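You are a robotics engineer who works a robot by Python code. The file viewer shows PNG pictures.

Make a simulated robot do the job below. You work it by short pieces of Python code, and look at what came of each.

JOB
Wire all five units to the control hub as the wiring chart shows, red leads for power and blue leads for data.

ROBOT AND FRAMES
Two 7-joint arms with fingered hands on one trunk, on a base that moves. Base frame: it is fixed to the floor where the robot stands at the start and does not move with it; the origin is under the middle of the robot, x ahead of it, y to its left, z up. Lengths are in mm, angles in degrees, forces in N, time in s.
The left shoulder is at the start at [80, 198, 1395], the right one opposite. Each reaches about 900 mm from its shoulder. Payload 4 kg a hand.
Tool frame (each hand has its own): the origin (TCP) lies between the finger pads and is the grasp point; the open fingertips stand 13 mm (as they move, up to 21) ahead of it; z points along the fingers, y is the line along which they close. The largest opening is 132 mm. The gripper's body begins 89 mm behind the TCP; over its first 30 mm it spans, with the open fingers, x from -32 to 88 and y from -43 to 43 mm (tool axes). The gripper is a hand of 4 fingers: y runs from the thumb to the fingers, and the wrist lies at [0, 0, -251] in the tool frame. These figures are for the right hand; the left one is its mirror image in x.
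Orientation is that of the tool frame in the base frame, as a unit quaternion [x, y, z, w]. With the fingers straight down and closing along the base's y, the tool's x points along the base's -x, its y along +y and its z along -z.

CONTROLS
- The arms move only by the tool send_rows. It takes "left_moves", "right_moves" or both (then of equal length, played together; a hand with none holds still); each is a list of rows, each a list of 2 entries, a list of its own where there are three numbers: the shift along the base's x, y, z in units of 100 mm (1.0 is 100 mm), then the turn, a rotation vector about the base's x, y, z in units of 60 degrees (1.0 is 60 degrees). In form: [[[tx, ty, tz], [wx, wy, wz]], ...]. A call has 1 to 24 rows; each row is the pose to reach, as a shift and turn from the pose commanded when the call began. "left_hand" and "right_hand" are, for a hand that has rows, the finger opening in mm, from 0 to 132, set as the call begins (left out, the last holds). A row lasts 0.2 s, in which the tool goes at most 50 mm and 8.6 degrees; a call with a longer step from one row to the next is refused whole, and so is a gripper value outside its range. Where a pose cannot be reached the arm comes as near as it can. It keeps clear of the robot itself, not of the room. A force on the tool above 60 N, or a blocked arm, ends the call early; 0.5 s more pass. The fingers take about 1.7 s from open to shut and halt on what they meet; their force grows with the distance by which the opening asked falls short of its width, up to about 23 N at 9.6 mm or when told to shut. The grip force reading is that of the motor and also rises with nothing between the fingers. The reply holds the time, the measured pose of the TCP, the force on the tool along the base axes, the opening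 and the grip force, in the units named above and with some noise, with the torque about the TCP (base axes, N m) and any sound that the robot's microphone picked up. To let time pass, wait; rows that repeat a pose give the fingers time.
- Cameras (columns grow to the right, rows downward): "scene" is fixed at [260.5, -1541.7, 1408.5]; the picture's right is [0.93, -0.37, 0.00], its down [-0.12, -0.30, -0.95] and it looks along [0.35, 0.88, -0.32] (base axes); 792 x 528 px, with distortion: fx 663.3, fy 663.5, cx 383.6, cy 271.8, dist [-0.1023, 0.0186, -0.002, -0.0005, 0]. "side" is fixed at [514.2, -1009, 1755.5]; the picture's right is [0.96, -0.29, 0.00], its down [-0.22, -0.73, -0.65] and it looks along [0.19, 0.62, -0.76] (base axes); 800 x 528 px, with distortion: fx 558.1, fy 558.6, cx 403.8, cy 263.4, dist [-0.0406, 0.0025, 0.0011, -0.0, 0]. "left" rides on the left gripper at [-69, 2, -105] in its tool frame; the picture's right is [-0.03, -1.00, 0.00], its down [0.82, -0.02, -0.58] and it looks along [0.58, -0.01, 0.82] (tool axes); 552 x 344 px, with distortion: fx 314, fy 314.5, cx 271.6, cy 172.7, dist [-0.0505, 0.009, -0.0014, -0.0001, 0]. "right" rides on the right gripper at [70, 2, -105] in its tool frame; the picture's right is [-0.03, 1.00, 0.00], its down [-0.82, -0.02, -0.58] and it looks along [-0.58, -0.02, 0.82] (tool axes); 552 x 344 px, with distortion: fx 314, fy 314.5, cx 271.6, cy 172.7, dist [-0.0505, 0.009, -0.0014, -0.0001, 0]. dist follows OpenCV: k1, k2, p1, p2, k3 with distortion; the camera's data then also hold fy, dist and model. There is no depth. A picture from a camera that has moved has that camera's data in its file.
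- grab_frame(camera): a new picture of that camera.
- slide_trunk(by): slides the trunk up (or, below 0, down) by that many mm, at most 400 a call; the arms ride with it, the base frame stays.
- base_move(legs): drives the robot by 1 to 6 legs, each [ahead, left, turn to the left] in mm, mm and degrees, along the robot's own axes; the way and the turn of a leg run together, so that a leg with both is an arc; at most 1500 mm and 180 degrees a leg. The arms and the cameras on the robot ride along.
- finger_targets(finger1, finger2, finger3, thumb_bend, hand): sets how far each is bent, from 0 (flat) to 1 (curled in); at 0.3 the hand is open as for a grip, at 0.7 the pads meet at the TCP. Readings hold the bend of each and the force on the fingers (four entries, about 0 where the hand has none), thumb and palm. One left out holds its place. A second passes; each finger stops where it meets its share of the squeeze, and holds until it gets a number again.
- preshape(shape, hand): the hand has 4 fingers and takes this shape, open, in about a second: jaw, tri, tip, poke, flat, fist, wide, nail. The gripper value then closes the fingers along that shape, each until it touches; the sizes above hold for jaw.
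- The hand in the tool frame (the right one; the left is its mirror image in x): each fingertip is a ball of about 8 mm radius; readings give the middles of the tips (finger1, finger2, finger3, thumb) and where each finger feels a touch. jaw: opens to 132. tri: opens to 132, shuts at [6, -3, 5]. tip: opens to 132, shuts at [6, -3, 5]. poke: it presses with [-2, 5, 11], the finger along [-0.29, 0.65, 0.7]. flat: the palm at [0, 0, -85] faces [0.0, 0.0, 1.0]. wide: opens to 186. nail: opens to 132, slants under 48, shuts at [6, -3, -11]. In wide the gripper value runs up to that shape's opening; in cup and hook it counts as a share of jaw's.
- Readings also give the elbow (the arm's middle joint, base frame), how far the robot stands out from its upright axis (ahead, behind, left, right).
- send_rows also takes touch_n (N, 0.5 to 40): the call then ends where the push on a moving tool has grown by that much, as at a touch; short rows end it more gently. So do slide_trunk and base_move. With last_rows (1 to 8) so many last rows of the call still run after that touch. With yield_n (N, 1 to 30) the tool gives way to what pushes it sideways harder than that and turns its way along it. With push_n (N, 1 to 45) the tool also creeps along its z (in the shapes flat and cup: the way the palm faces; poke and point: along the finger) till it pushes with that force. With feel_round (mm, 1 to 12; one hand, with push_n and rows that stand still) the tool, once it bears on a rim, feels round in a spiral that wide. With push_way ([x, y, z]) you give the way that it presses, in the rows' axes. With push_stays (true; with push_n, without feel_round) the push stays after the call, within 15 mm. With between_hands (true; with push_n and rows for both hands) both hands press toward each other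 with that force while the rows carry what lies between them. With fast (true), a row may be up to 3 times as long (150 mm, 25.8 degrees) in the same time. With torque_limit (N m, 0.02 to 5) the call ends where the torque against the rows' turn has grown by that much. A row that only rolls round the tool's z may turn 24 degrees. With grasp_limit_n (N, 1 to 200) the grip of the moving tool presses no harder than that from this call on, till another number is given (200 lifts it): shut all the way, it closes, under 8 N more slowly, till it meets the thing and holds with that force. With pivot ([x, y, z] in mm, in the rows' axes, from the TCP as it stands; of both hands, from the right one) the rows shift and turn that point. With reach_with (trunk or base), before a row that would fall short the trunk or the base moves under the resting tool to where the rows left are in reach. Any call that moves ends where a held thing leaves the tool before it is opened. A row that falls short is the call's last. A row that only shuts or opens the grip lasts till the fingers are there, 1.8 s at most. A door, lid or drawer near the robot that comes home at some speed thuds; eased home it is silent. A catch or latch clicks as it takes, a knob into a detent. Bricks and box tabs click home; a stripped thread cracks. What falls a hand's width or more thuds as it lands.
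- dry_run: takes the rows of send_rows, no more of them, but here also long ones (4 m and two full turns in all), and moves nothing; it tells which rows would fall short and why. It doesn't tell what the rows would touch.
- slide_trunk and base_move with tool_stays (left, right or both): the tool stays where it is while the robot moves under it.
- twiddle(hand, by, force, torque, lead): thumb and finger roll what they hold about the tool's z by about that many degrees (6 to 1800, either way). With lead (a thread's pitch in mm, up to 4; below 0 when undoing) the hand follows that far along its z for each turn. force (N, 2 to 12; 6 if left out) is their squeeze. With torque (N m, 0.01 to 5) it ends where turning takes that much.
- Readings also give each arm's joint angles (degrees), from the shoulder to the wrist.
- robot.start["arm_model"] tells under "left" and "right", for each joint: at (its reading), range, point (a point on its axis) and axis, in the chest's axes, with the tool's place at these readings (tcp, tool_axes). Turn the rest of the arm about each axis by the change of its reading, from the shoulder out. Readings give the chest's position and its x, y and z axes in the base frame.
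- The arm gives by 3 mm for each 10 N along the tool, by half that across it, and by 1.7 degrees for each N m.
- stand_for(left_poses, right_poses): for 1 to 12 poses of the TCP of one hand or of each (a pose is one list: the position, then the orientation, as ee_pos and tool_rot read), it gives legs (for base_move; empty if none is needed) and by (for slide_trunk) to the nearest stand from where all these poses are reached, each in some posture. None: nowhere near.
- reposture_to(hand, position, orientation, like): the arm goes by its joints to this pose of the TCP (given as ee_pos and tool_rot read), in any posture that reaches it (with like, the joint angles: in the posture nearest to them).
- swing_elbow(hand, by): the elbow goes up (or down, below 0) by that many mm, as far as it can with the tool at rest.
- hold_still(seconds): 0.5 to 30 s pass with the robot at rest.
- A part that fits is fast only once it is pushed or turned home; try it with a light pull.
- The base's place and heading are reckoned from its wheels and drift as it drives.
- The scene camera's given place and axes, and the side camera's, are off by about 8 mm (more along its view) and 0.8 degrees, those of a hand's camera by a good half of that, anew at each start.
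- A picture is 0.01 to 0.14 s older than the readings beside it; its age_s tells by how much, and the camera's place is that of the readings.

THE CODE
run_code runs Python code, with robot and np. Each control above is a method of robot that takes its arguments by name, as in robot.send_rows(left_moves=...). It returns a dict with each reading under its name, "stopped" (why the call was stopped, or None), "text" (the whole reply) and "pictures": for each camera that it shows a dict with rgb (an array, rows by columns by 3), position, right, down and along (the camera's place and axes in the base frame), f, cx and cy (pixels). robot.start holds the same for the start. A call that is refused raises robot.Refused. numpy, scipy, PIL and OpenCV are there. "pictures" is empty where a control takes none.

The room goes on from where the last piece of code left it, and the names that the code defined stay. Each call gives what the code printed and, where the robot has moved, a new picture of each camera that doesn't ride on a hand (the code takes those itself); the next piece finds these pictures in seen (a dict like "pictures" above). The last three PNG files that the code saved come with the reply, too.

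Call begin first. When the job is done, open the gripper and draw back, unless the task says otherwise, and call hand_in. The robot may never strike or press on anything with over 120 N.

Request:
begin()

```text
The code runs in /workdir/runs/start0.
time: 0.0
left_ee_pos: [528.5, -31.9, 987.1]
left_tool_rot: [0.001, 1.0, 0.0, -0.001]
left_wrist_force: [-0.5, -0.3, 0.3]
left_wrist_torque: [0.0, 0.01, 0.02]
left_opening: 131.6
left_gripper_force: 0.0
left_shape: jaw
left_bend: [0.3, 0.3, 0.3, 0.3]
left_finger forces: [0.0, 0.0, 0.1, 0.0, 0.0, 0.0]
left_fingertips: [[-17.5, 74.0, 4.8], [17.7, 73.8, 4.6], [17.8, -74.4, 5.4], [-18.5, -74.0, 4.7]]
left_joint angles: [-27.1, 28.7, 9.0, 78.3, 112.4, 156.6, -130.4]
left_elbow: [267.8, 101.0, 1135.7]
right_ee_pos: [343.2, -306.2, 987.2]
right_tool_rot: [0.0, 1.0, 0.001, 0.0]
right_wrist_force: [1.6, 0.3, -0.5]
right_wrist_torque: [0.0, -0.01, -0.01]
right_opening: 131.9
right_gripper_force: 0.0
right_shape: jaw
right_bend: [0.3, 0.3, 0.3, 0.3]
right_finger forces: [0.0, 0.0, 0.1, 0.0, 0.0, 0.0]
right_fingertips: [[17.4, 74.4, 4.9], [-18.1, 74.3, 5.1], [-17.8, -74.5, 4.8], [17.9, -73.6, 4.6]]
right_joint angles: [22.6, -41.9, 67.5, 91.1, 110.9, 158.4, -1.7]
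right_elbow: [74.2, -194.3, 1134.2]
trunk travel left (down, up): [-805.0, 35.0]
robot x, y, heading: [-2.9, -3.3, -0.0]
stands out: [624.0, 275.0, 288.0, 389.0]
chest position: [2.3, -0.3, 1394.9]
chest axes: [[1.0, 0.0, -0.0018], [0.0, 1.0, 0.0009], [0.0018, -0.0009, 1.0]]
at 0 s; pictures: scene, side
```

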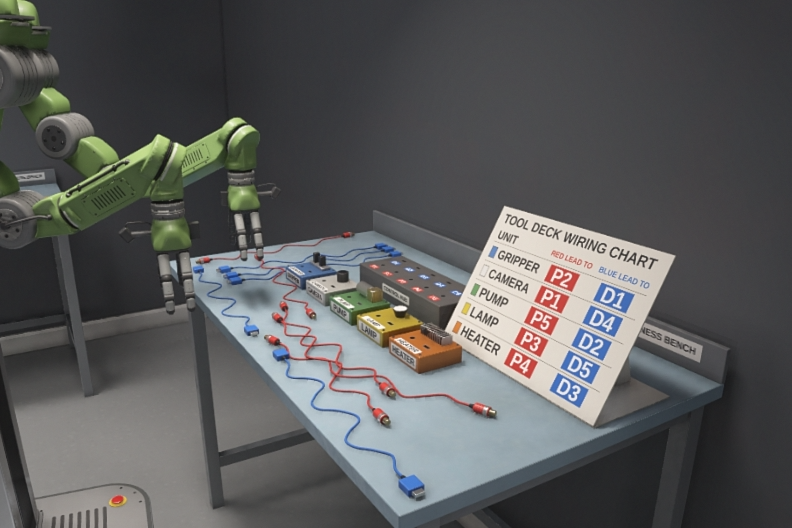

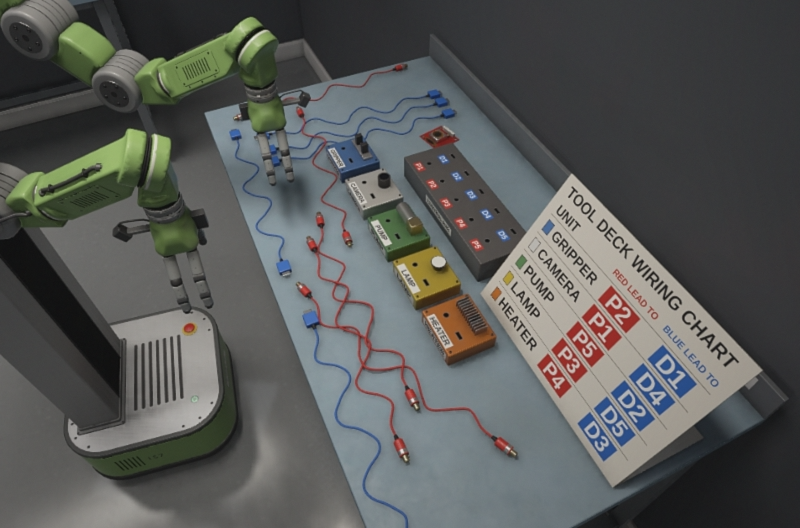

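```python
import numpy as np, cv2, json
from PIL import Image
print(robot.start.keys())
for k,v in robot.start['pictures'].items():
    print(k, {a:(b if a!='rgb' else b.shape) for a,b in v.items()})
print(robot.start['arm_model'])
def save(img,name,scale=1,crop=None):
    if isinstance(img,dict): img=img['rgb']
    if crop is not None:
        x0,y0,x1,y1=crop; img=img[y0:y1,x0:x1]
    if scale!=1: img=cv2.resize(img,None,fx=scale,fy=scale,interpolation=cv2.INTER_CUBIC)
    Image.fromarray(np.ascontiguousarray(img)).save(name)
r=robot.grab_frame(camera='left'); print(r.keys()); print({a:(b if a!='rgb' else b.shape) for a,b in r['pictures']['left'].items()})
save(r['pictures']['left'],'l.png',2)
r=robot.grab_frame(camera='right')
save(r['pictures']['right'],'r.png',2)
save(robot.start['pictures']['side'],'s.png',3,(190,30,600,400))
```

```text
dict_keys(['stopped', 'text', 'time', 'left_ee_pos', 'left_tool_rot', 'left_wrist_force', 'left_wrist_torque', 'left_opening', 'left_gripper_force', 'left_shape', 'left_bend', 'left_finger forces', 'left_fingertips', 'left_joint angles', 'left_elbow', 'right_ee_pos', 'right_tool_rot', 'right_wrist_force', 'right_wrist_torque', 'right_opening', 'right_gripper_force', 'right_shape', 'right_bend', 'right_finger forces', 'right_fingertips', 'right_joint angles', 'right_elbow', 'trunk travel left (down, up)', 'robot x, y, heading', 'stands out', 'chest position', 'chest axes', 'pictures', 'arm_model'])
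scene {'position': array([  260.5, -1541.7,  1408.5]), 'right': array([ 0.929, -0.37 ,  0.   ]), 'down': array([-0.1188, -0.2983, -0.947 ]), 'along': array([ 0.3504,  0.8798, -0.3211]), 'f': 663.3, 'cx': 383.6, 'cy': 271.8, 'fy': 663.5, 'dist': array([-0.1023,  0.0186, -0.002 , -0.0005,  0.    ]), 'model': 'radial', 'age_s': 0.075, 'rgb': (528, 792, 3)}
right {'position': array([ 272.5, -306.1, 1091.2]), 'right': array([0.0248, 0.9997, 0.0011]), 'down': array([ 0.8167, -0.0208,  0.5767]), 'along': array([ 0.5766, -0.0134, -0.8169]), 'f': 314.0, 'cx': 271.6, 'cy': 172.7, 'fy': 314.5, 'dist': array([-0.0505,  0.009 , -0.0014, -0.0001,  0.    ]), 'model': 'radial', 'age_s': 0.025, 'rgb': (344, 552, 3)}
left {'position': array([ 598. ,  -31.3, 1092.5]), 'right': array([ 2.610e-02, -9.997e-01,  8.000e-04]), 'down': array([-0.8164, -0.0209,  0.577 ]), 'along': array([-0.5769, -0.0157, -0.8167]), 'f': 314.0, 'cx': 271.6, 'cy': 172.7, 'fy': 314.5, 'dist': array([-0.0505,  0.009 , -0.0014, -0.0001,  0.    ]), 'model': 'radial', 'age_s': 0.04, 'rgb': (344, 552, 3)}
side {'position': array([  514.2, -1009. ,  1755.5]), 'right': array([ 0.9578, -0.2875,  0.    ]), 'down': array([-0.2197, -0.7319, -0.645 ]), 'along': array([ 0.1854,  0.6178, -0.7642]), 'f': 558.1, 'cx': 403.8, 'cy': 263.4, 'fy': 558.6, 'dist': array([-0.0406,  0.0025,  0.0011, -0.    ,  0.    ]), 'model': 'radial', 'age_s': 0.077, 'rgb': (528, 800, 3)}
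{'left': {'at': [-27.13, 28.71, 9.04, 78.28, 112.44, 156.63, -130.42], 'range': [[-107.0, 107.0], [-66.0, 124.0], [-26.0, 95.0], [2.0, 147.0], [-164.0, 164.0], [-164.0, 164.0], [-172.0, 172.0]], 'point': [[77.2, 198.8, 100.2], [77.4, 198.7, 0.1], [149.5, 161.8, -147.0], [266.6, 101.8, -257.5], [358.7, 54.6, -246.8], [524.4, -30.3, -155.3], [524.6, -30.4, -225.3]], 'axis': [[-0.0018, 0.0009, 1.0], [-0.4561, -0.8899, -0.0001], [-0.4561, -0.8899, -0.0001], [-0.4561, -0.8899, -0.0001], [-0.7988, 0.4094, -0.4408], [-0.5628, 0.6598, 0.498], [-0.0028, 0.0009, 1.0]], 'slides': [False, False, False, False, False, False, False], 'tcp': [525.1, -30.6, -406.7], 'tool_axes': [[-1.0, 0.0001, -0.0028], [0.0001, 1.0, -0.0009], [0.0028, -0.0009, -1.0]]}, 'right': {'at': [22.56, -41.88, 67.45, 91.05, 110.89, 158.42, -1.68], 'range': [[-107.0, 107.0], [-66.0, 124.0], [-26.0, 95.0], [2.0, 147.0], [-164.0, 164.0], [-164.0, 164.0], [-172.0, 172.0]], 'point': [[77.2, -196.2, 100.5], [77.4, -196.3, 0.5], [-25.9, -153.4, -124.8], [71.3, -193.8, -260.5], [166.8, -233.5, -248.8], [337.9, -304.6, -155.4], [338.2, -304.6, -225.4]], 'axis': [[0.0018, -0.0009, -1.0], [-0.3837, -0.9235, 0.0001], [-0.3837, -0.9235, 0.0001], [-0.3837, -0.9235, 0.0001], [0.8247, -0.3426, 0.45], [0.8671, -0.0259, -0.4974], [0.0032, -0.0008, -1.0]], 'slides': [False, False, False, False, False, False, False], 'tcp': [338.7, -304.8, -406.8], 'tool_axes': [[-1.0, 0.0001, -0.0032], [0.0001, 1.0, -0.0008], [0.0032, -0.0008, -1.0]]}}
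dict_keys(['stopped', 'text', 'taken', 'pictures'])
{'position': array([ 598. ,  -31.3, 1092.5]), 'right': array([ 2.610e-02, -9.997e-01,  8.000e-04]), 'down': array([-0.8164, -0.0209,  0.577 ]), 'along': array([-0.5769, -0.0157, -0.8167]), 'f': 314.0, 'cx': 271.6, 'cy': 172.7, 'fy': 314.5, 'dist': array([-0.0505,  0.009 , -0.0014, -0.0001,  0.    ]), 'model': 'radial', 'age_s': 0.04, 'rgb': (344, 552, 3)}
at 0 s; pictures: l.png, r.png, s.png
```

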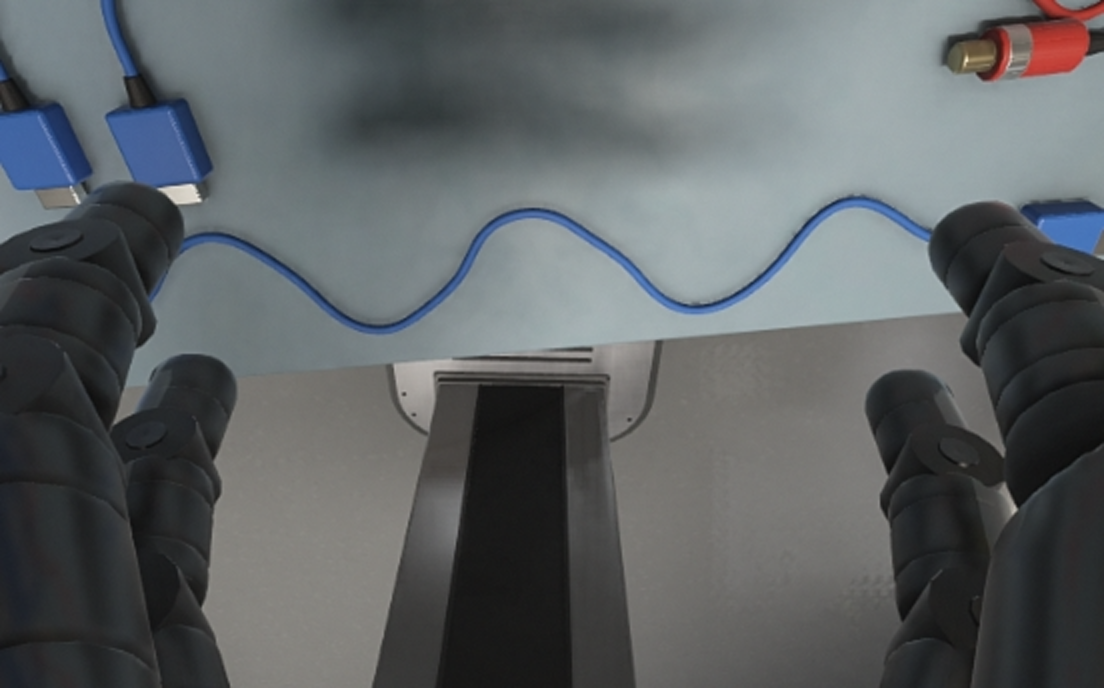

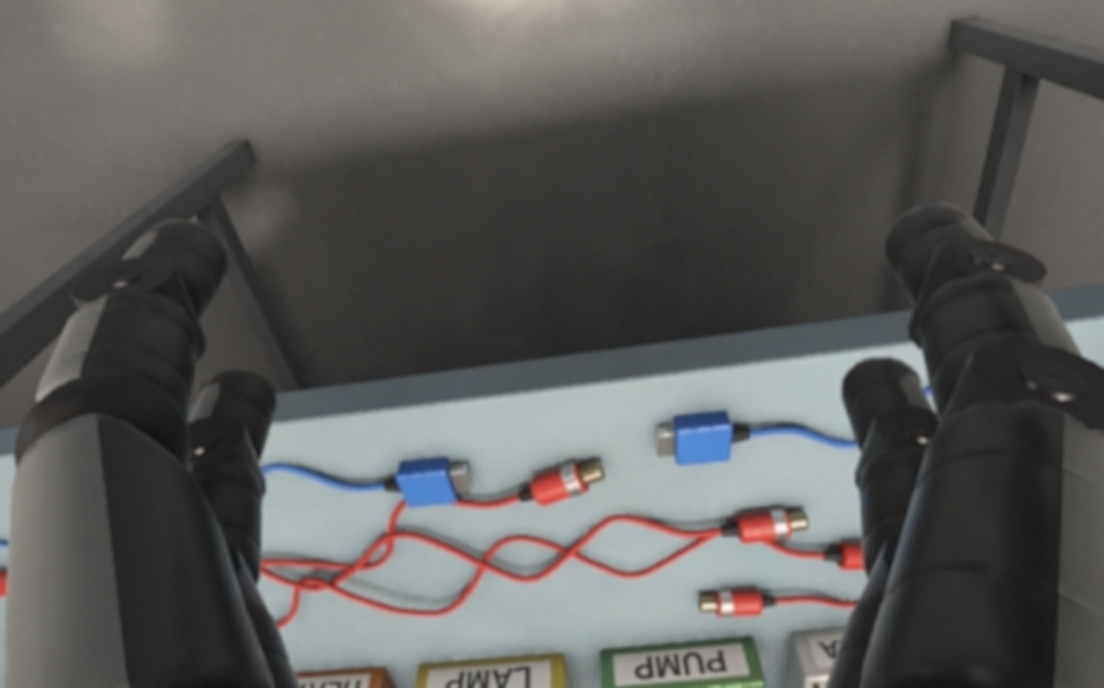

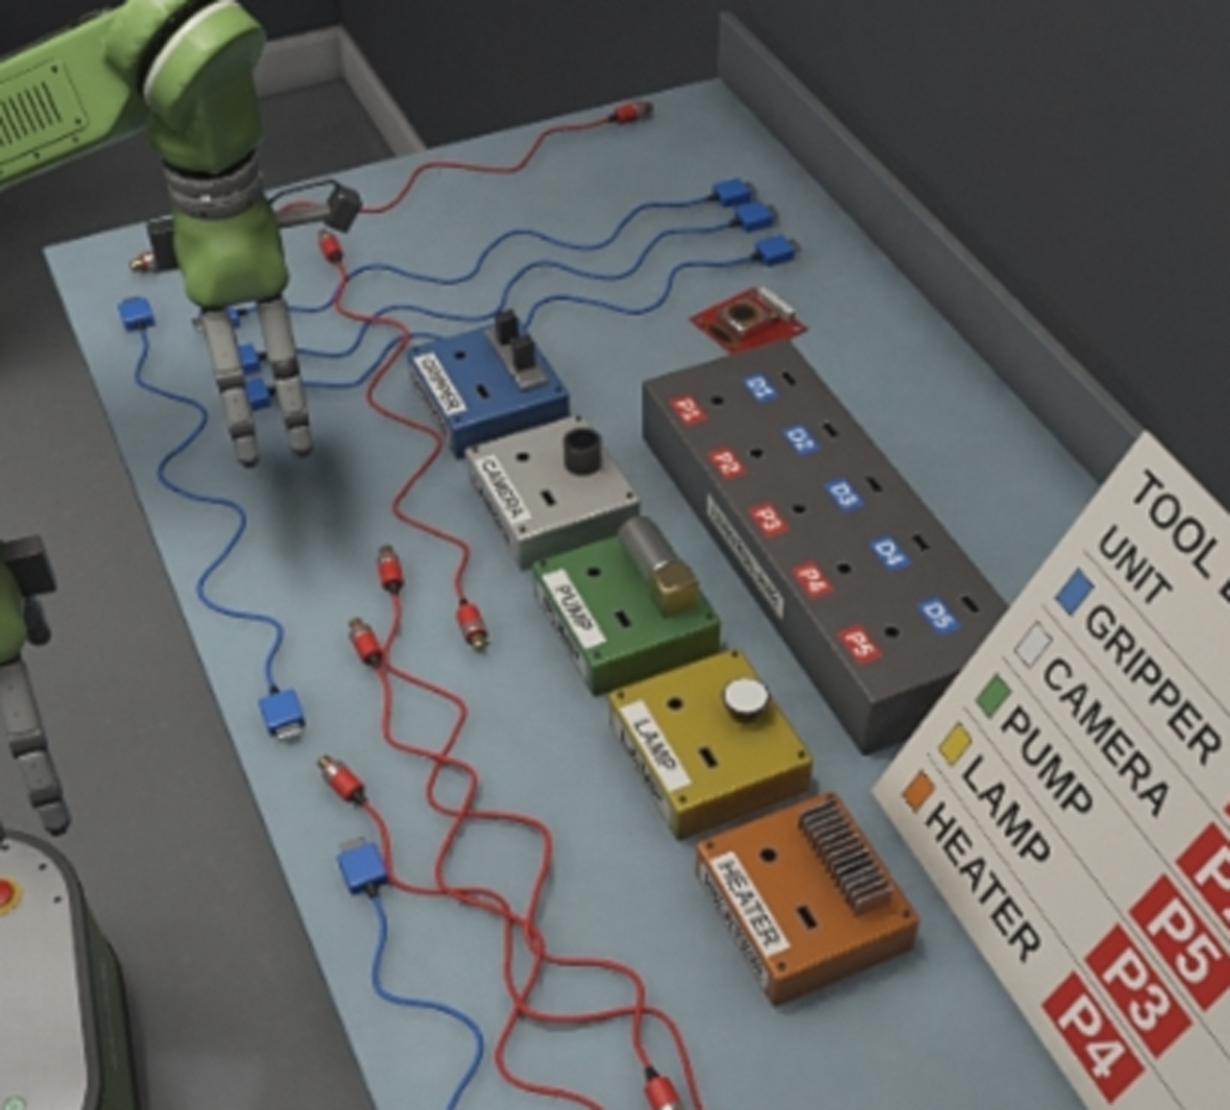

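```python
from scipy.spatial.transform import Rotation as Rot
import pickle, time
np.set_printoptions(precision=2,suppress=True,linewidth=160)
def K_of(c): return np.array([[c['f'],0,c['cx']],[0,c.get('fy',c['f']),c['cy']],[0,0,1.]])
def Rc(c):
    M=np.array([c['right'],c['down'],c['along']],float).T
    u,s,vt=np.linalg.svd(M); return u@vt
def ray(c,uv):
    p=cv2.undistortPoints(np.array([[uv]],float),K_of(c),np.array(c['dist']))[0,0]
    d=Rc(c)@np.array([p[0],p[1],1.]); return np.array(c['position'],float),d/np.linalg.norm(d)
def proj(c,P):
    P=np.atleast_2d(np.array(P,float)); q=(P-c['position'])@Rc(c)
    uv,_=cv2.projectPoints(q,np.zeros(3),np.zeros(3),K_of(c),np.array(c['dist'])); return uv[:,0,:]
def onz(c,uv,z):
    o,d=ray(c,uv); return o+d*(z-o[2])/d[2]
def tri(obs):
    A=np.zeros((3,3));b=np.zeros(3);rs=[]
    for c,uv in obs:
        o,d=ray(c,uv);M=np.eye(3)-np.outer(d,d);A+=M;b+=M@o;rs.append((o,M))
    P=np.linalg.solve(A,b); return P,[round(float(np.linalg.norm(M@(P-o))),2) for o,M in rs]
S0=robot.start['pictures']
sc,sd=S0['scene'],S0['side']
pts={'blue plug A':((251,329),(284,268)),'blue B':((281,353),(311,318)),'red end':((484,410),(504,446)),'red2':((381,416),(402,449)),'red3':((387,389),(412,397)),'red far':((348,235),(400,67)),'lamp top':((400,309),(439,262)),'cam top':((342,272),(384,177)),'tablecorner':((373,229),(430,56)),'chart TL':((506,207),(571,174)),'chart TR':((676,256),(763,371)),'chart BR':((594,427),(612,486))}
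for k,(a,b) in pts.items(): print(k,*tri([(sc,a),(sd,b)]))
save(sc,'s.png',3,(170,200,520,510))
```

```text
blue plug A [ 485.55 -189.82  820.64] [1.58, 1.58]
blue B [ 517.76 -339.16  823.66] [1.58, 1.58]
red end [ 781.83 -699.39  831.91] [3.43, 3.43]
red2 [ 613.43 -654.43  833.03] [3.86, 3.86]
red3 [ 659.36 -565.63  828.92] [3.29, 3.29]
red far [976.36 584.42 784.59] [3.04, 3.04]
lamp top [ 797.2  -304.81  865.42] [5.05, 5.05]
cam top [759.97 -10.35 862.44] [3.93, 3.93]
tablecorner [1088.33  622.12  785.63] [6.72, 6.72]
chart TL [1026.2  -347.44 1084.3 ] [5.64, 5.64]
chart TR [1071.6  -794.74 1100.59] [8.56, 8.56]
chart BR [ 924.45 -812.66  829.32] [4.67, 4.67]
at 0 s; pictures: s.png
```

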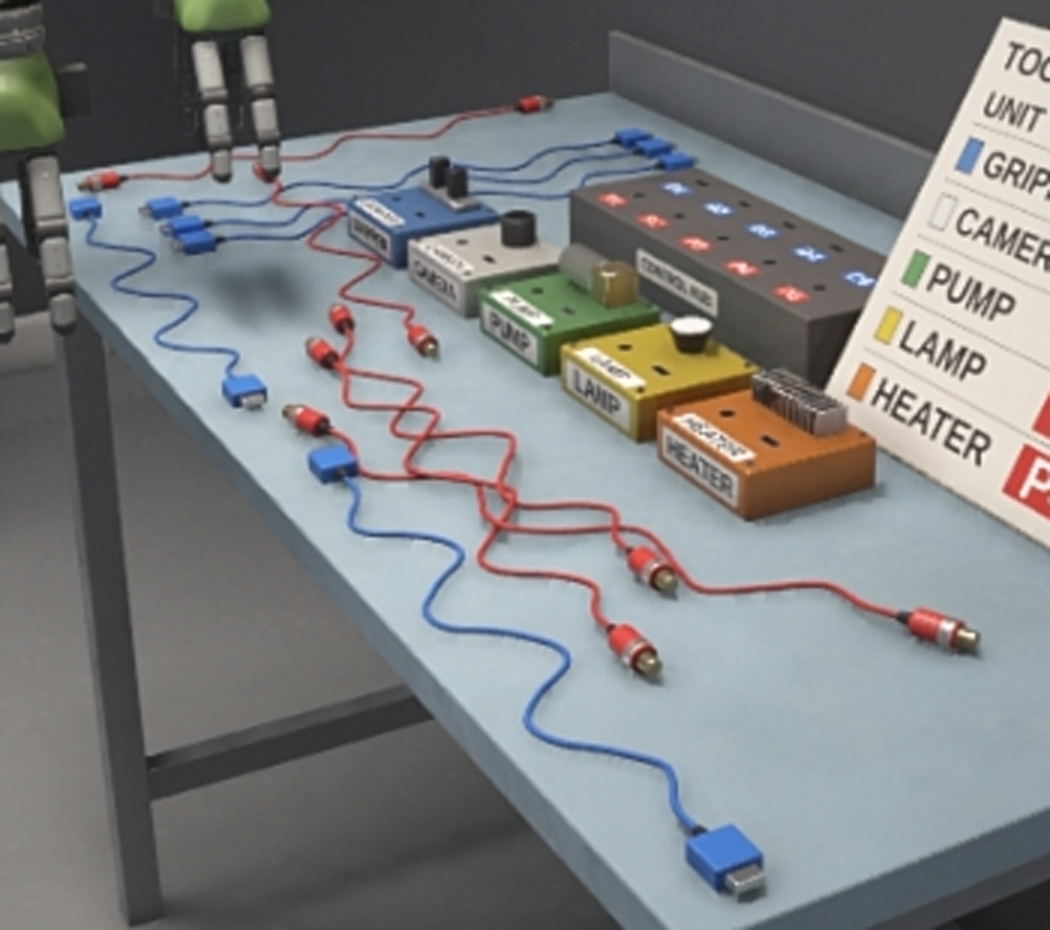

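```python
ST={k:v for k,v in robot.start.items() if k not in('pictures','arm_model')}
def upd(r):
    for k,v in r.items():
        if k not in('pictures',): ST[k]=v
    return r
def pose(h): return np.array(ST[h+'_ee_pos'],float),Rot.from_quat(ST[h+'_tool_rot'])
def grab(c): return robot.grab_frame(camera=c)['pictures'][c]
def brief(h,r=None):
    p,R=pose(h)
    print(h,'t',ST['time'],'pos',p,'z',R.as_matrix()[:,2],'y',R.as_matrix()[:,1],'F',ST[h+'_wrist_force'],'open',ST[h+'_opening'],'ff',ST[h+'_finger forces'],'J',ST[h+'_joint angles'],'stop',ST.get('stopped'))
r=upd(robot.preshape(shape='tip',hand='left')); print(r['text'])
a=grab('left')
r=upd(robot.send_rows(left_moves=[[[0,0,0],[0,0,0]]]*2,left_hand=25)); print(r['text']); print(r['pictures'].keys())
b=grab('left')
save(np.vstack([a['rgb'],b['rgb']]),'l.png',1.5)
save(grab('scene'),'s.png',5,(190,150,310,290))
save(grab('side'),'s2.png',5,(200,70,340,210))
```

```text
time: 0.9
left_ee_pos: [528.4, -31.7, 987.4]
left_tool_rot: [0.001, 1.0, 0.001, -0.001]
left_wrist_force: [0.7, -1.0, 0.0]
left_wrist_torque: [0.03, -0.02, 0.03]
left_opening: 131.6
left_gripper_force: 0.0
left_shape: tip
left_bend: [0.3, 0.3, 0.3, 0.3]
left_finger forces: [0.0, 0.1, 0.0, 0.0, 0.1, 0.1]
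left_fingertips: [[-17.5, 74.0, 4.8], [17.7, 73.8, 4.6], [17.8, -74.4, 5.4], [-18.5, -74.0, 4.7]]
left_joint angles: [-27.1, 28.7, 9.2, 78.2, 112.2, 156.9, -130.6]
left_elbow: [267.3, 101.0, 1136.3]
right_ee_pos: [343.2, -306.6, 987.5]
right_tool_rot: [0.0, 1.0, 0.001, -0.001]
right_wrist_force: [0.7, -0.7, -0.5]
right_wrist_torque: [0.03, -0.02, 0.02]
right_opening: 131.9
right_gripper_force: 0.0
right_shape: jaw
right_bend: [0.3, 0.3, 0.3, 0.3]
right_finger forces: [0.0, 0.1, 0.0, 0.0, 0.0, 0.0]
right_fingertips: [[17.4, 74.4, 4.9], [-18.1, 74.3, 5.1], [-17.8, -74.5, 4.8], [17.9, -73.6, 4.6]]
right_joint angles: [22.7, -41.9, 67.7, 90.8, 110.8, 158.5, -1.9]
right_elbow: [75.4, -194.3, 1135.1]
trunk travel left (down, up): [-805.0, 35.0]
robot x, y, heading: [-2.9, -3.3, -0.0]
stands out: [624.0, 275.0, 288.0, 390.0]
chest position: [2.2, -0.2, 1394.9]
chest axes: [[1.0, 0.0, -0.0018], [0.0, 1.0, 0.0008], [0.0018, -0.0008, 1.0]]
time: 4.0
left_ee_pos: [527.8, -30.3, 987.5]
left_tool_rot: [0.001, 1.0, 0.001, -0.001]
left_wrist_force: [-0.4, 0.3, -0.6]
left_mean force: [-0.13, 0.15, 0.0]
left_wrist_torque: [-0.01, 0.03, -0.02]
left_opening: 24.3
left_gripper_force: 0.0
left_shape: tip
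left_bend: [0.62, 0.62, 0.62, 0.62]
left_finger forces: [0.1, 0.0, 0.1, 0.0, 0.1, 0.1]
left_fingertips: [[-17.9, 20.3, 4.2], [18.3, 20.1, 5.3], [17.9, -19.5, 5.3], [-18.1, -21.0, 5.4]]
left_joint angles: [-27.1, 28.2, 9.6, 78.4, 111.7, 157.4, -131.2]
left_elbow: [266.8, 101.9, 1139.2]
right_ee_pos: [343.3, -306.7, 987.5]
right_tool_rot: [0.0, 1.0, 0.001, -0.001]
right_wrist_force: [0.6, -1.1, -0.5]
right_mean force: [0.07, 0.09, 0.17]
right_wrist_torque: [0.02, -0.04, 0.0]
right_opening: 131.9
right_gripper_force: 0.0
right_shape: jaw
right_bend: [0.3, 0.3, 0.3, 0.3]
right_finger forces: [0.0, 0.0, 0.1, 0.0, 0.0, 0.0]
right_fingertips: [[17.4, 74.4, 4.9], [-18.1, 74.3, 5.1], [-17.8, -74.5, 4.8], [17.9, -73.6, 4.6]]
right_joint angles: [22.7, -41.9, 67.7, 90.8, 110.8, 158.5, -1.9]
right_elbow: [75.4, -194.3, 1135.1]
left joints allow a turn about the tool's z of: [60.0, -300.0]
trunk travel left (down, up): [-805.0, 35.0]
robot x, y, heading: [-2.9, -3.3, -0.0]
stands out: [622.0, 275.0, 288.0, 390.0]
chest position: [2.3, -0.3, 1394.9]
chest axes: [[1.0, 0.0, -0.0019], [0.0, 1.0, 0.0008], [0.0019, -0.0008, 1.0]]
dict_keys([])
at 4 s; pictures: scene, side, l.png, s.png, s2.png
```

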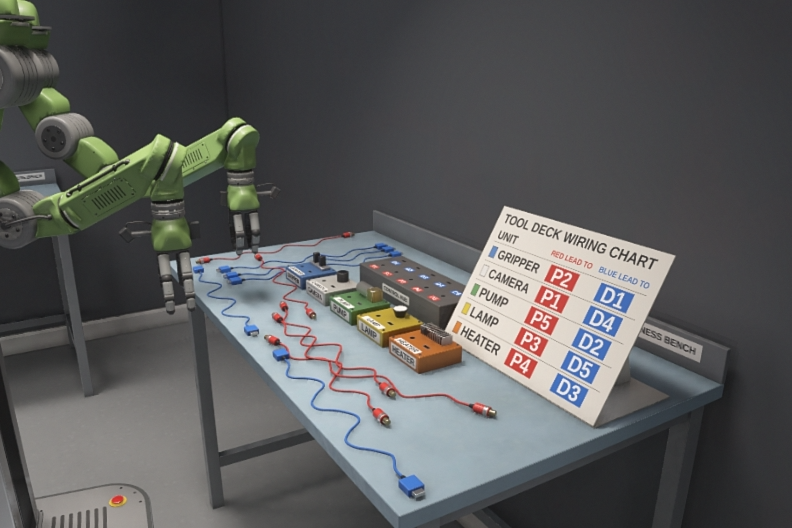

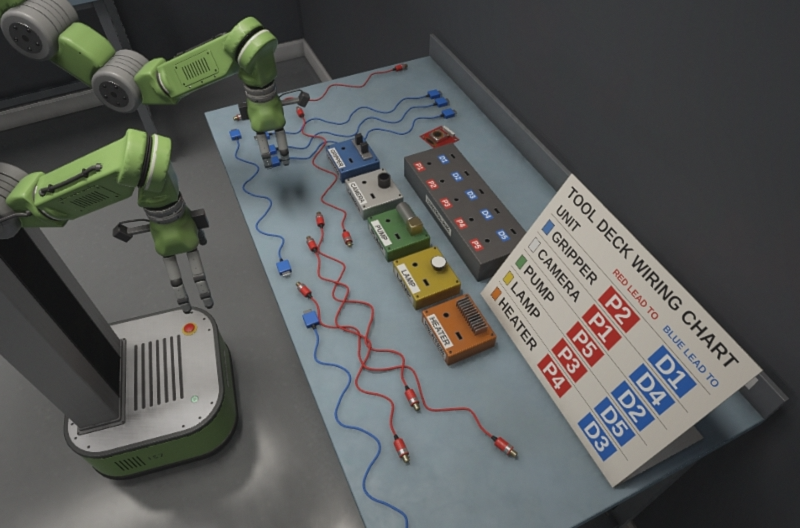

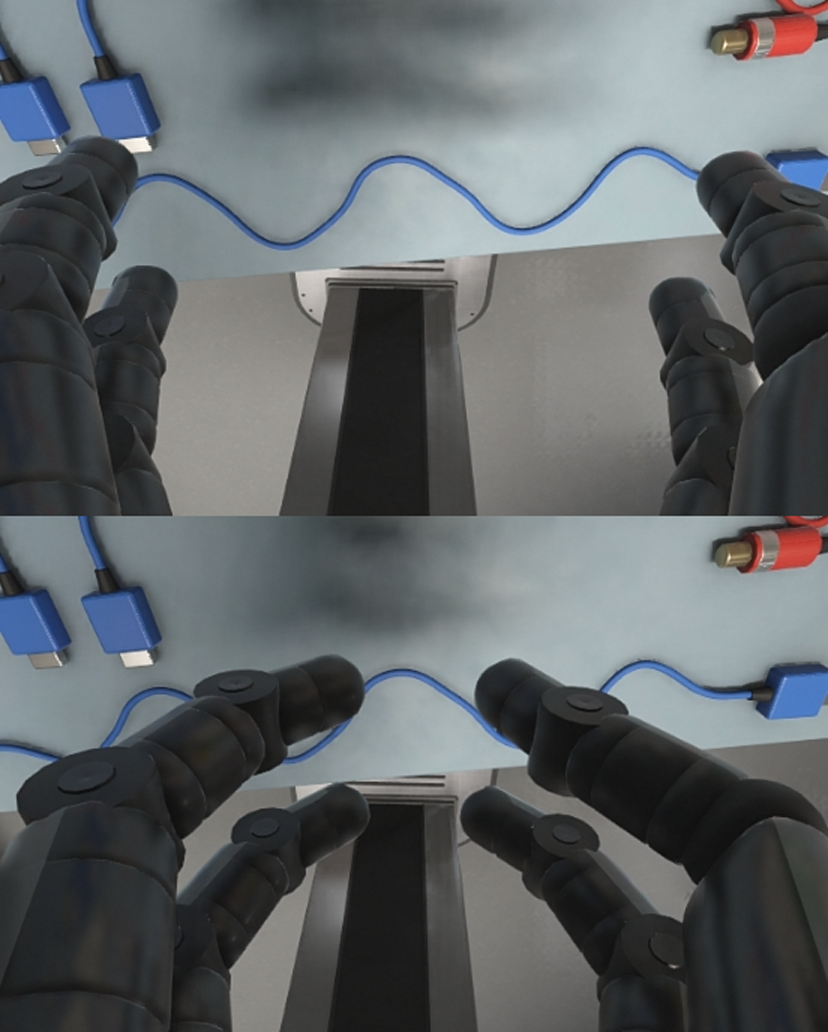

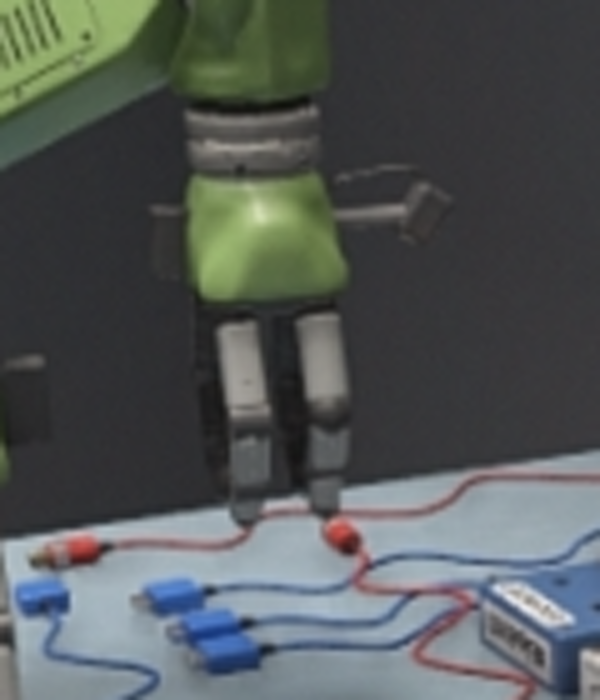

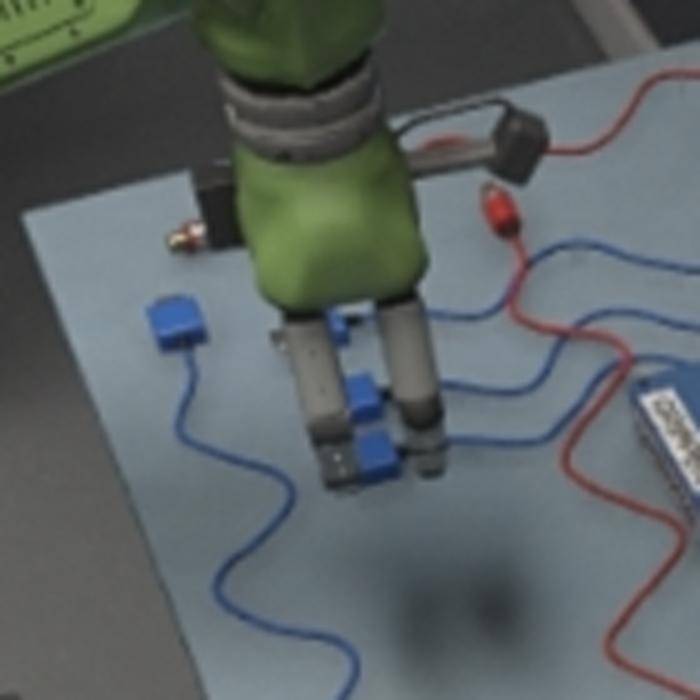

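```python
import os
os.makedirs('d',exist_ok=True)
def Rtool(z,y):
    z=np.array(z,float);z/=np.linalg.norm(z);y=np.array(y,float);y-=z*(y@z);y/=np.linalg.norm(y)
    return Rot.from_matrix(np.array([np.cross(y,z),y,z]).T)
def rows_to(p0,R0,way,step=40,astep=7.5):
    rows=[];pa,Ra=p0,R0
    for p,R in way:
        p=np.array(p,float); rv=(R*Ra.inv()).as_rotvec()
        n=max(1,int(np.ceil(max(np.linalg.norm(p-pa)/step,np.degrees(np.linalg.norm(rv))/astep))))
        for i in range(1,n+1):
            rows.append((pa+(p-pa)*i/n,Rot.from_rotvec(rv*i/n)*Ra))
        pa,Ra=p,R
    return rows
def rel(rows,p0,R0): return [[((p-p0)/100).tolist(),(np.degrees((R*R0.inv()).as_rotvec())/60).tolist()] for p,R in rows]
def path(h,way,step=40,astep=7.5,grip=None,**kw):
    p0,R0=pose(h); rows=rows_to(p0,R0,way,step,astep)
    while rows:
        n=24
        # keep each call's turn under 150 deg
        for i,(p,R) in enumerate(rows[:24]):
            if (R*R0.inv()).magnitude()>np.radians(150): n=i;break
        ch,rows=rows[:n],rows[n:]
        a={h+'_moves':rel(ch,p0,R0)}
        if grip is not None: a[h+'_hand']=grip; grip=None
        r=upd(robot.send_rows(**a,**kw))
        if r['stopped']: print('STOP',r['stopped']); return r
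        p0,R0=ch[-1]
        e=np.linalg.norm(pose(h)[0]-p0)
        if e>8: print('short by',e); print(r['text'][-600:]); return r
    return r
def go(h,p,R=None,**kw):
    if R is None: R=pose(h)[1]
    return path(h,[(p,R)],**kw)
def dry(h,way):
    p0,R0=pose(h); rows=rows_to(p0,R0,way,150,30)
    r=robot.dry_run(**{h+'_moves':rel(rows,p0,R0)}); return r['text']
def tiltR(h,yaw,tilt,cam='top'):
    # tool z leans by tilt toward heading yaw; camera on upper side (top) or lower side (low)
    a,t=np.radians(yaw),np.radians(tilt); f=np.array([np.cos(a),np.sin(a),0]); l=np.array([-np.sin(a),np.cos(a),0])
    z=f*np.sin(t)+np.array([0,0,-np.cos(t)])
    s=1 if (h=='left')==(cam=='top') else -1
    return Rtool(z,s*l)
CAMT={'left':np.array([-69,2,-105.]),'right':np.array([70,2,-105.])}
upd(robot.preshape(shape='wide',hand='left'))
R=tiltR('left',0,35)
print(dry('left',[([600,0,1050],pose('left')[1]),([740,0,1030],R),([740,200,1030],R),([900,0,1030],R),([740,-150,1030],R)]))
r=path('left',[([600,0,1050],pose('left')[1]),([740,0,1030],R)]); brief('left')
c=grab('left'); print(c['position'],c['along']); save(c,'l.png',2)
```

```text
left hand would fall short: row 7, 8, 9 (row 7: the arm is stretched; short by 95.0 mm and 0.0 degrees; another posture of the arm reaches the last pose; with reach_with the robot looks for a place from which the rows are in reach)
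left fingertips at the last pose, as now bent (base frame): [[747.0, -50.0, 1049.0], [718.0, -50.0, 1029.0], [718.0, -252.0, 1029.0], [748.0, -250.0, 1049.0]]
left t 7.1 pos [ 740.5    0.1 1028.7] z [ 0.57 -0.   -0.82] y [-0.01  1.   -0.  ] F [0.3, -0.3, 0.4] open 184.5 ff [0.0, 0.2, 0.0, 0.0, 0.0, 0.0] J [-20.9, 40.7, 1.7, 66.6, 141.1, 91.0, -96.4] stop None
[ 737.9    1.8 1154.7] [-0.01 -0.02 -1.  ]
at 7 s; pictures: scene, side, l.png
```

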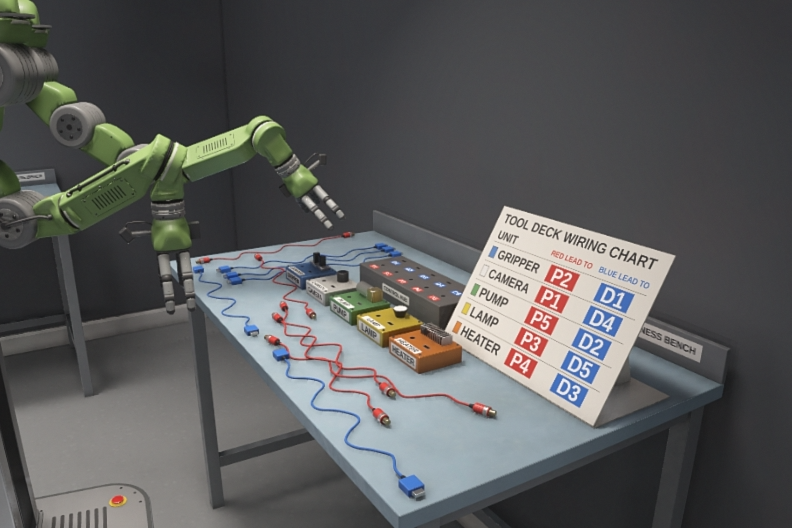

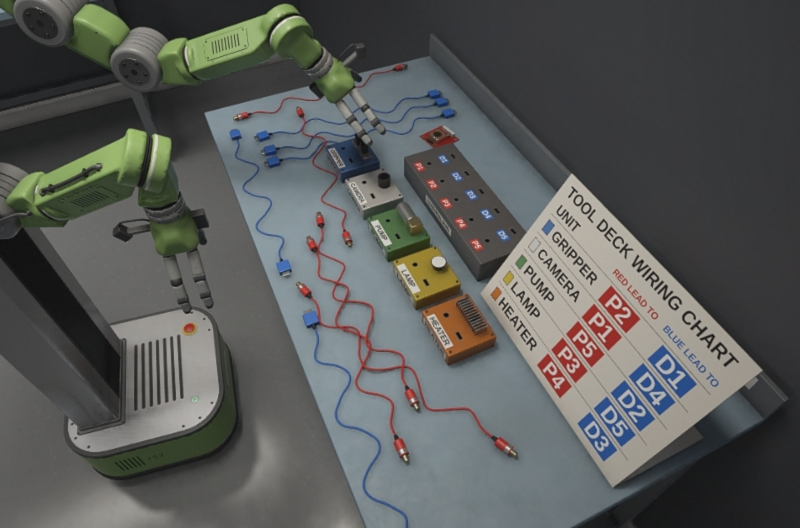

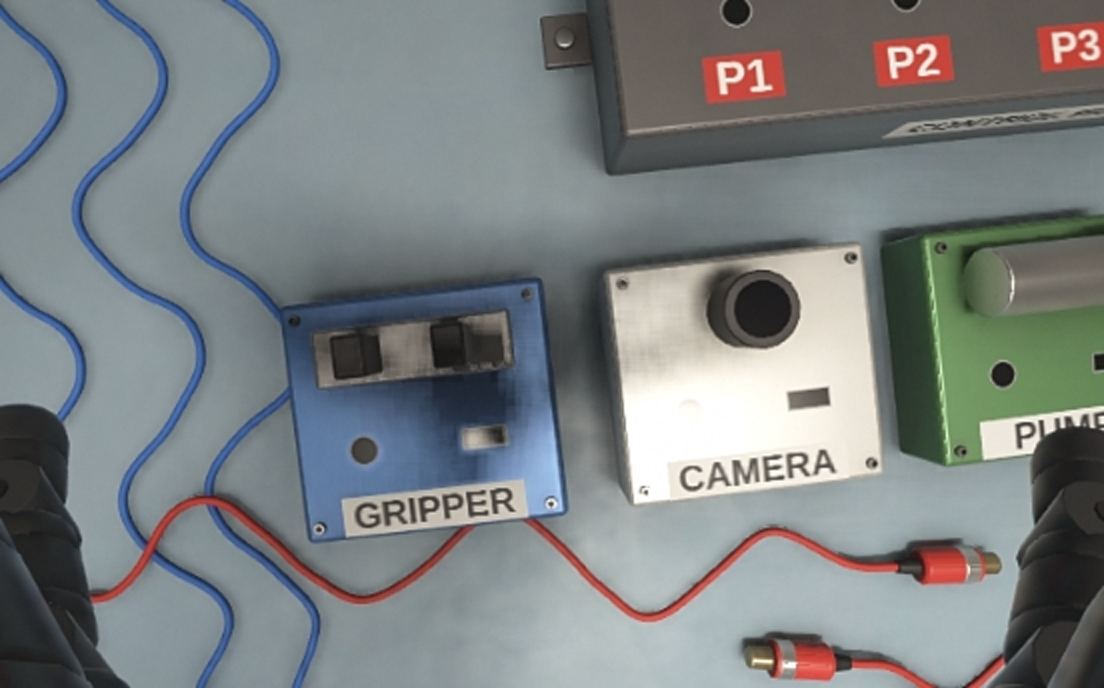

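```python
SURV=[c]
upd(robot.preshape(shape='jaw',hand='left'))
ims=[]
for b in [0,0.15,0.3,0.5,0.6,0.7,0.8,0.9,1.0]:
    r=upd(robot.finger_targets(finger2=b,hand='left'))
    print(b,ST['left_bend'],ST['left_fingertips'][1],ST['left_finger forces'])
ims.append(grab('left')['rgb'])
for b in [0.6,0.7,0.8,0.9,1.0]:
    r=upd(robot.finger_targets(finger3=b,hand='left'))
    print(b,ST['left_bend'],ST['left_fingertips'][1:3],ST['left_finger forces'])
r=upd(robot.finger_targets(finger1=0.6,thumb_bend=0.6,hand='left'))
print(r['text'])
ims.append(grab('left')['rgb'])
save(np.vstack(ims),'l.png',1.5)
save(grab('scene'),'s.png',6,(250,130,370,250))
```

```text
0 [0.3, 0.02, 0.3, 0.23] [18.6, 102.2, -11.5] [0.0, 0.1, 0.0, 0.0, 0.0, 0.1]
0.15 [0.3, 0.15, 0.3, 0.23] [17.2, 90.0, -3.1] [0.0, 0.0, 0.0, 0.0, 0.1, 0.0]
0.3 [0.3, 0.3, 0.3, 0.3] [17.7, 74.5, 4.9] [0.1, 0.0, 0.0, 0.0, 0.0, 0.0]
0.5 [0.3, 0.42, 0.3, 0.31] [18.2, 54.0, 7.5] [0.0, 0.1, 0.1, 0.0, 0.1, 0.0]
0.6 [0.3, 0.6, 0.3, 0.31] [18.2, 25.1, 4.8] [0.0, 0.1, 0.0, 0.0, 0.0, 0.0]
0.7 [0.3, 0.69, 0.3, 0.32] [18.1, 10.2, 5.3] [0.0, 0.0, 0.0, 0.0, 0.0, 0.0]
0.8 [0.3, 0.79, 0.3, 0.32] [18.1, -6.6, -7.2] [0.0, 0.0, 0.1, 0.0, 0.1, 0.0]
0.9 [0.3, 0.9, 0.3, 0.33] [17.8, -18.7, -24.7] [0.0, 0.1, 0.0, 0.0, 0.0, 0.0]
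1.0 [0.3, 0.99, 0.3, 0.33] [18.1, -22.1, -42.6] [0.0, 0.1, 0.1, 0.0, 0.0, 0.1]
0.6 [0.3, 1.0, 0.52, 0.31] [[17.8, -20.9, -43.8], [17.8, -37.2, 9.7]] [0.1, 0.0, 0.0, 0.0, 0.0, 0.0]
0.7 [0.3, 1.0, 0.69, 0.29] [[17.8, -20.9, -43.8], [17.0, -9.5, 5.9]] [0.0, 0.1, 0.0, 0.1, 0.1, 0.0]
0.8 [0.3, 0.99, 0.78, 0.27] [[17.5, -19.5, -42.8], [18.5, 5.0, -5.3]] [0.0, 0.2, 0.0, 0.0, 0.0, 0.1]
0.9 [0.3, 1.0, 0.83, 0.26] [[17.6, -18.5, -44.0], [18.6, 10.1, -15.3]] [0.0, 0.1, 0.1, 0.0, 0.0, 0.1]
1.0 [0.3, 1.0, 0.84, 0.26] [[18.0, -18.7, -45.1], [18.3, 10.2, -16.8]] [0.0, 0.1, 0.0, 0.0, 0.0, 0.0]
time: 24.4
left_ee_pos: [740.2, -0.1, 1029.0]
left_tool_rot: [-0.001, 0.954, -0.003, 0.301]
left_wrist_force: [0.3, -0.3, 0.4]
left_mean force: [0.06, 0.22, 0.01]
left_wrist_torque: [0.01, -0.01, 0.0]
left_opening: 69.8
left_gripper_force: 0.1
left_shape: fingers
left_bend: [0.5, 1.0, 0.84, 0.31]
left_finger forces: [0.1, 0.0, 0.0, 0.1, 0.2, 0.0]
left_fingertips: [[-18.1, 37.9, 10.7], [18.0, -18.7, -45.1], [19.2, 10.8, -16.7], [-17.9, -46.9, 12.2]]
left_joint angles: [-20.9, 40.5, 1.7, 66.9, 141.2, 90.7, -96.3]
left_elbow: [310.5, 109.9, 1171.5]
right_ee_pos: [343.3, -306.6, 987.5]
right_tool_rot: [0.0, 1.0, 0.001, -0.001]
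right_wrist_force: [0.7, -0.2, -0.2]
right_mean force: [0.06, 0.13, -0.16]
right_wrist_torque: [-0.05, -0.03, -0.01]
right_opening: 131.9
right_gripper_force: 0.1
right_shape: jaw
right_bend: [0.3, 0.3, 0.3, 0.3]
right_finger forces: [0.0, 0.0, 0.1, 0.0, 0.1, 0.0]
right_fingertips: [[17.4, 74.4, 4.9], [-18.1, 74.3, 5.1], [-17.8, -74.5, 4.8], [17.9, -73.6, 4.6]]
right_joint angles: [22.7, -40.8, 65.6, 91.9, 110.5, 158.9, -2.2]
right_elbow: [72.2, -198.3, 1136.0]
trunk travel left (down, up): [-805.0, 35.0]
robot x, y, heading: [-2.9, -3.3, -0.0]
stands out: [773.0, 275.0, 284.0, 390.0]
chest position: [2.8, -1.0, 1398.8]
chest axes: [[1.0, 0.0, -0.0022], [0.0, 1.0, 0.0008], [0.0022, -0.0008, 1.0]]
at 24 s; pictures: scene, side, l.png, s.png
```

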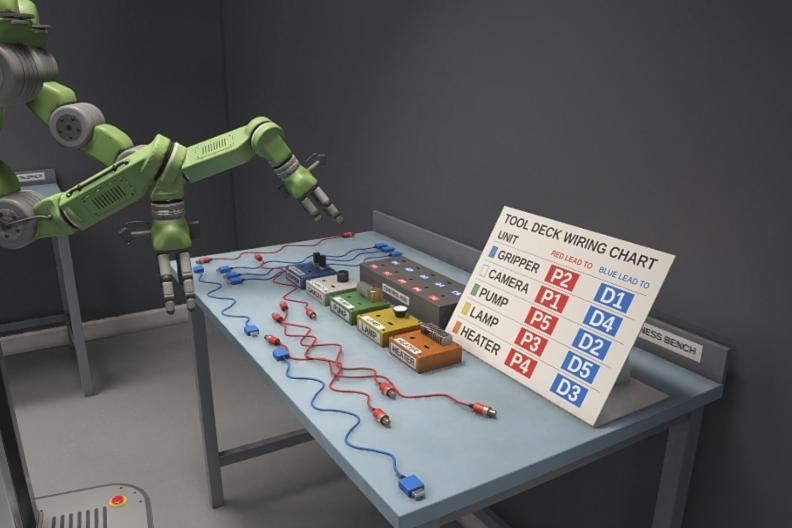

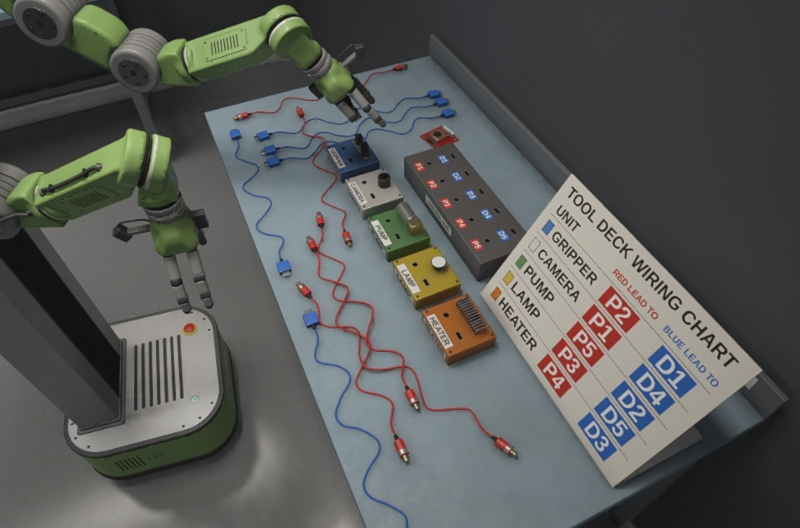

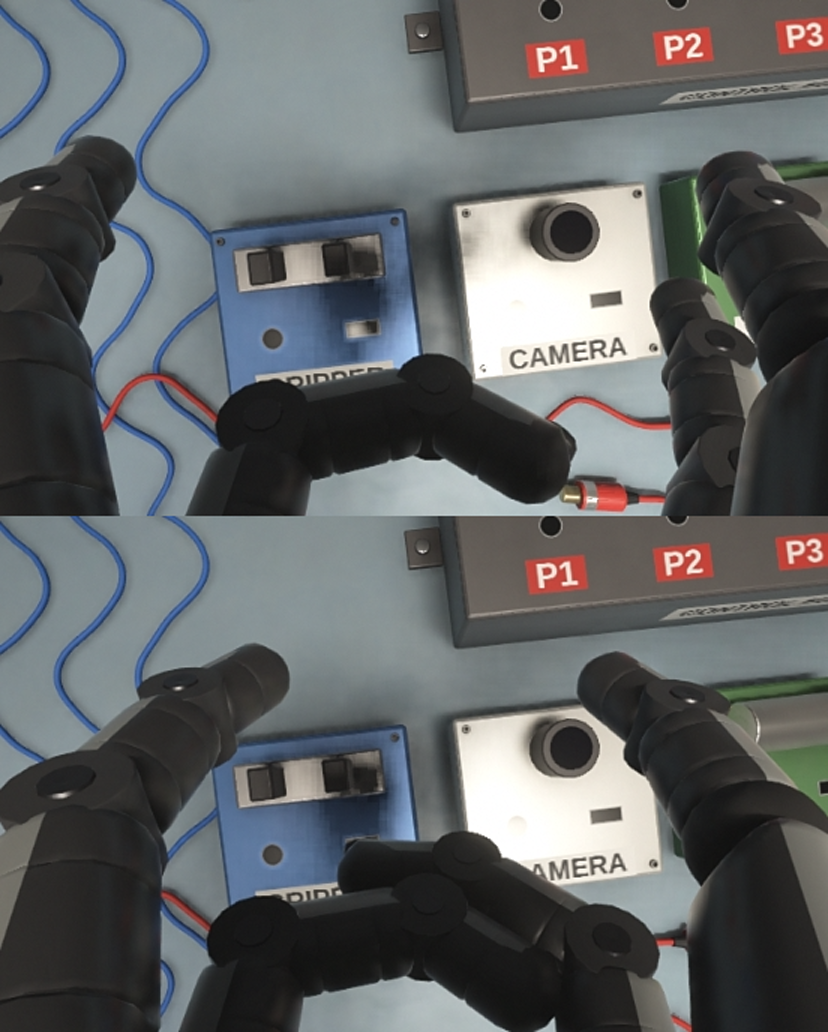

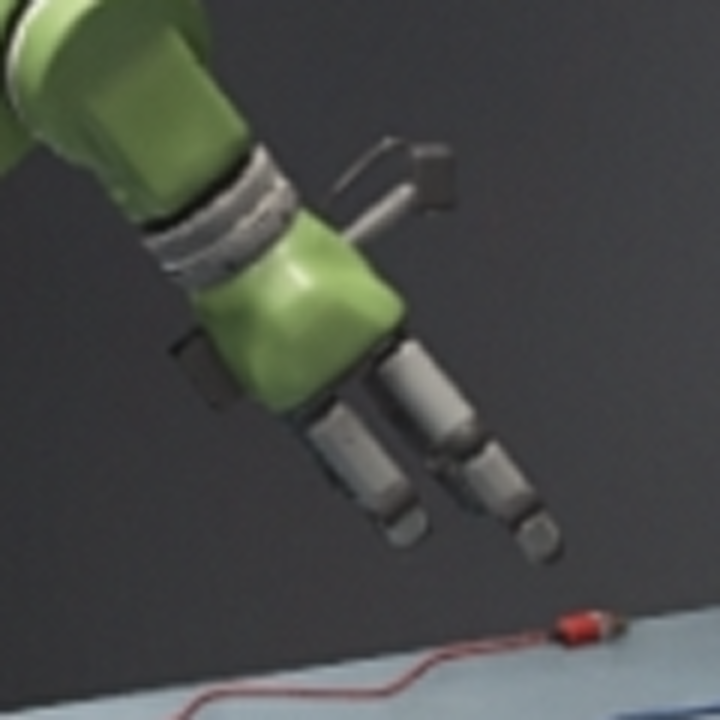

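```python
AM=robot.start['arm_model']
def fk(h,q,full=False):
    m=AM[h];R=np.eye(3);t=np.zeros(3);pts=[]
    for i in range(7):
        a=np.array(m['axis'][i]);a=a/np.linalg.norm(a);p=np.array(m['point'][i])
        pts.append(R@p+t)
        Ri=Rot.from_rotvec(a*np.radians(q[i]-m['at'][i])).as_matrix()
        t=R@(p-Ri@p)+t;R=R@Ri
    P=R@np.array(m['tcp'])+t;T=R@np.array(m['tool_axes']).T
    return (P,T,pts) if full else (P,T)
def chest(): return np.array(ST['chest position'],float),np.array(ST['chest axes'],float).T
cp,cR=chest()
for h in('left','right'):
    P,T=fk(h,ST[h+'_joint angles']);print(cp+cR@P,ST[h+'_ee_pos'],np.degrees((Rot.from_matrix(cR@T)*pose(h)[1].inv()).as_rotvec()))
upd(robot.finger_targets(finger3=0.3,hand='left'))
upd(robot.preshape(shape='wide',hand='left'))
def snap(h,tag=None):
    upd(robot.hold_still(seconds=0.5))
    c=grab(h); c['tcp'],c['R']=pose(h); c['hand']=h; c['time']=ST['time']; c['tips']=np.array(ST[h+'_fingertips']); c['base']=list(ST['robot x, y, heading']); c['chest']=list(ST['chest position'])
    return c
def campose(h,cpos,R): return np.array(cpos,float)-R.apply(CAMT[h])
print(robot.slide_trunk(by=-100)['text'][:200]); upd(robot.hold_still(seconds=0.5)); brief('left');brief('right')
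```

```text
[ 737.12    0.8  1030.89] [740.2, -0.1, 1029.0] [-0.02 -0.04  0.09]
[ 340.5  -305.99  987.93] [343.3, -306.6, 987.5] [-0.05 -0.13 -0.04]
time: 28.5
left_ee_pos: [738.6, -1.0, 929.4]
left_tool_rot: [-0.002, 0.954, -0.001, 0.301]
left_wrist_force: [0.4, 0.2, 0.4]
left_wrist_torque: [-0.01, 0.0, -0.01]
left_opening: 183.1
left_gripper_for
left t 29.0 pos [738.8  -1.2 928.9] z [ 0.57 -0.   -0.82] y [-0.01  1.   -0.  ] F [0.2, 0.9, 0.5] open 183.1 ff [0.0, 0.0, 0.1, 0.1, 0.0, 0.0] J [-20.9, 40.7, 1.3, 67.4, 141.0, 91.2, -96.6] stop None
right t 29.0 pos [ 341.9 -306.4  887.3] z [-0.  0. -1.] y [0. 1. 0.] F [0.6, 0.6, -0.6] open 131.9 ff [0.0, 0.0, 0.0, 0.0, 0.0, 0.0] J [22.6, -41.6, 66.9, 91.4, 110.8, 158.5, -1.8] stop None
at 29 s; pictures: scene, side
```

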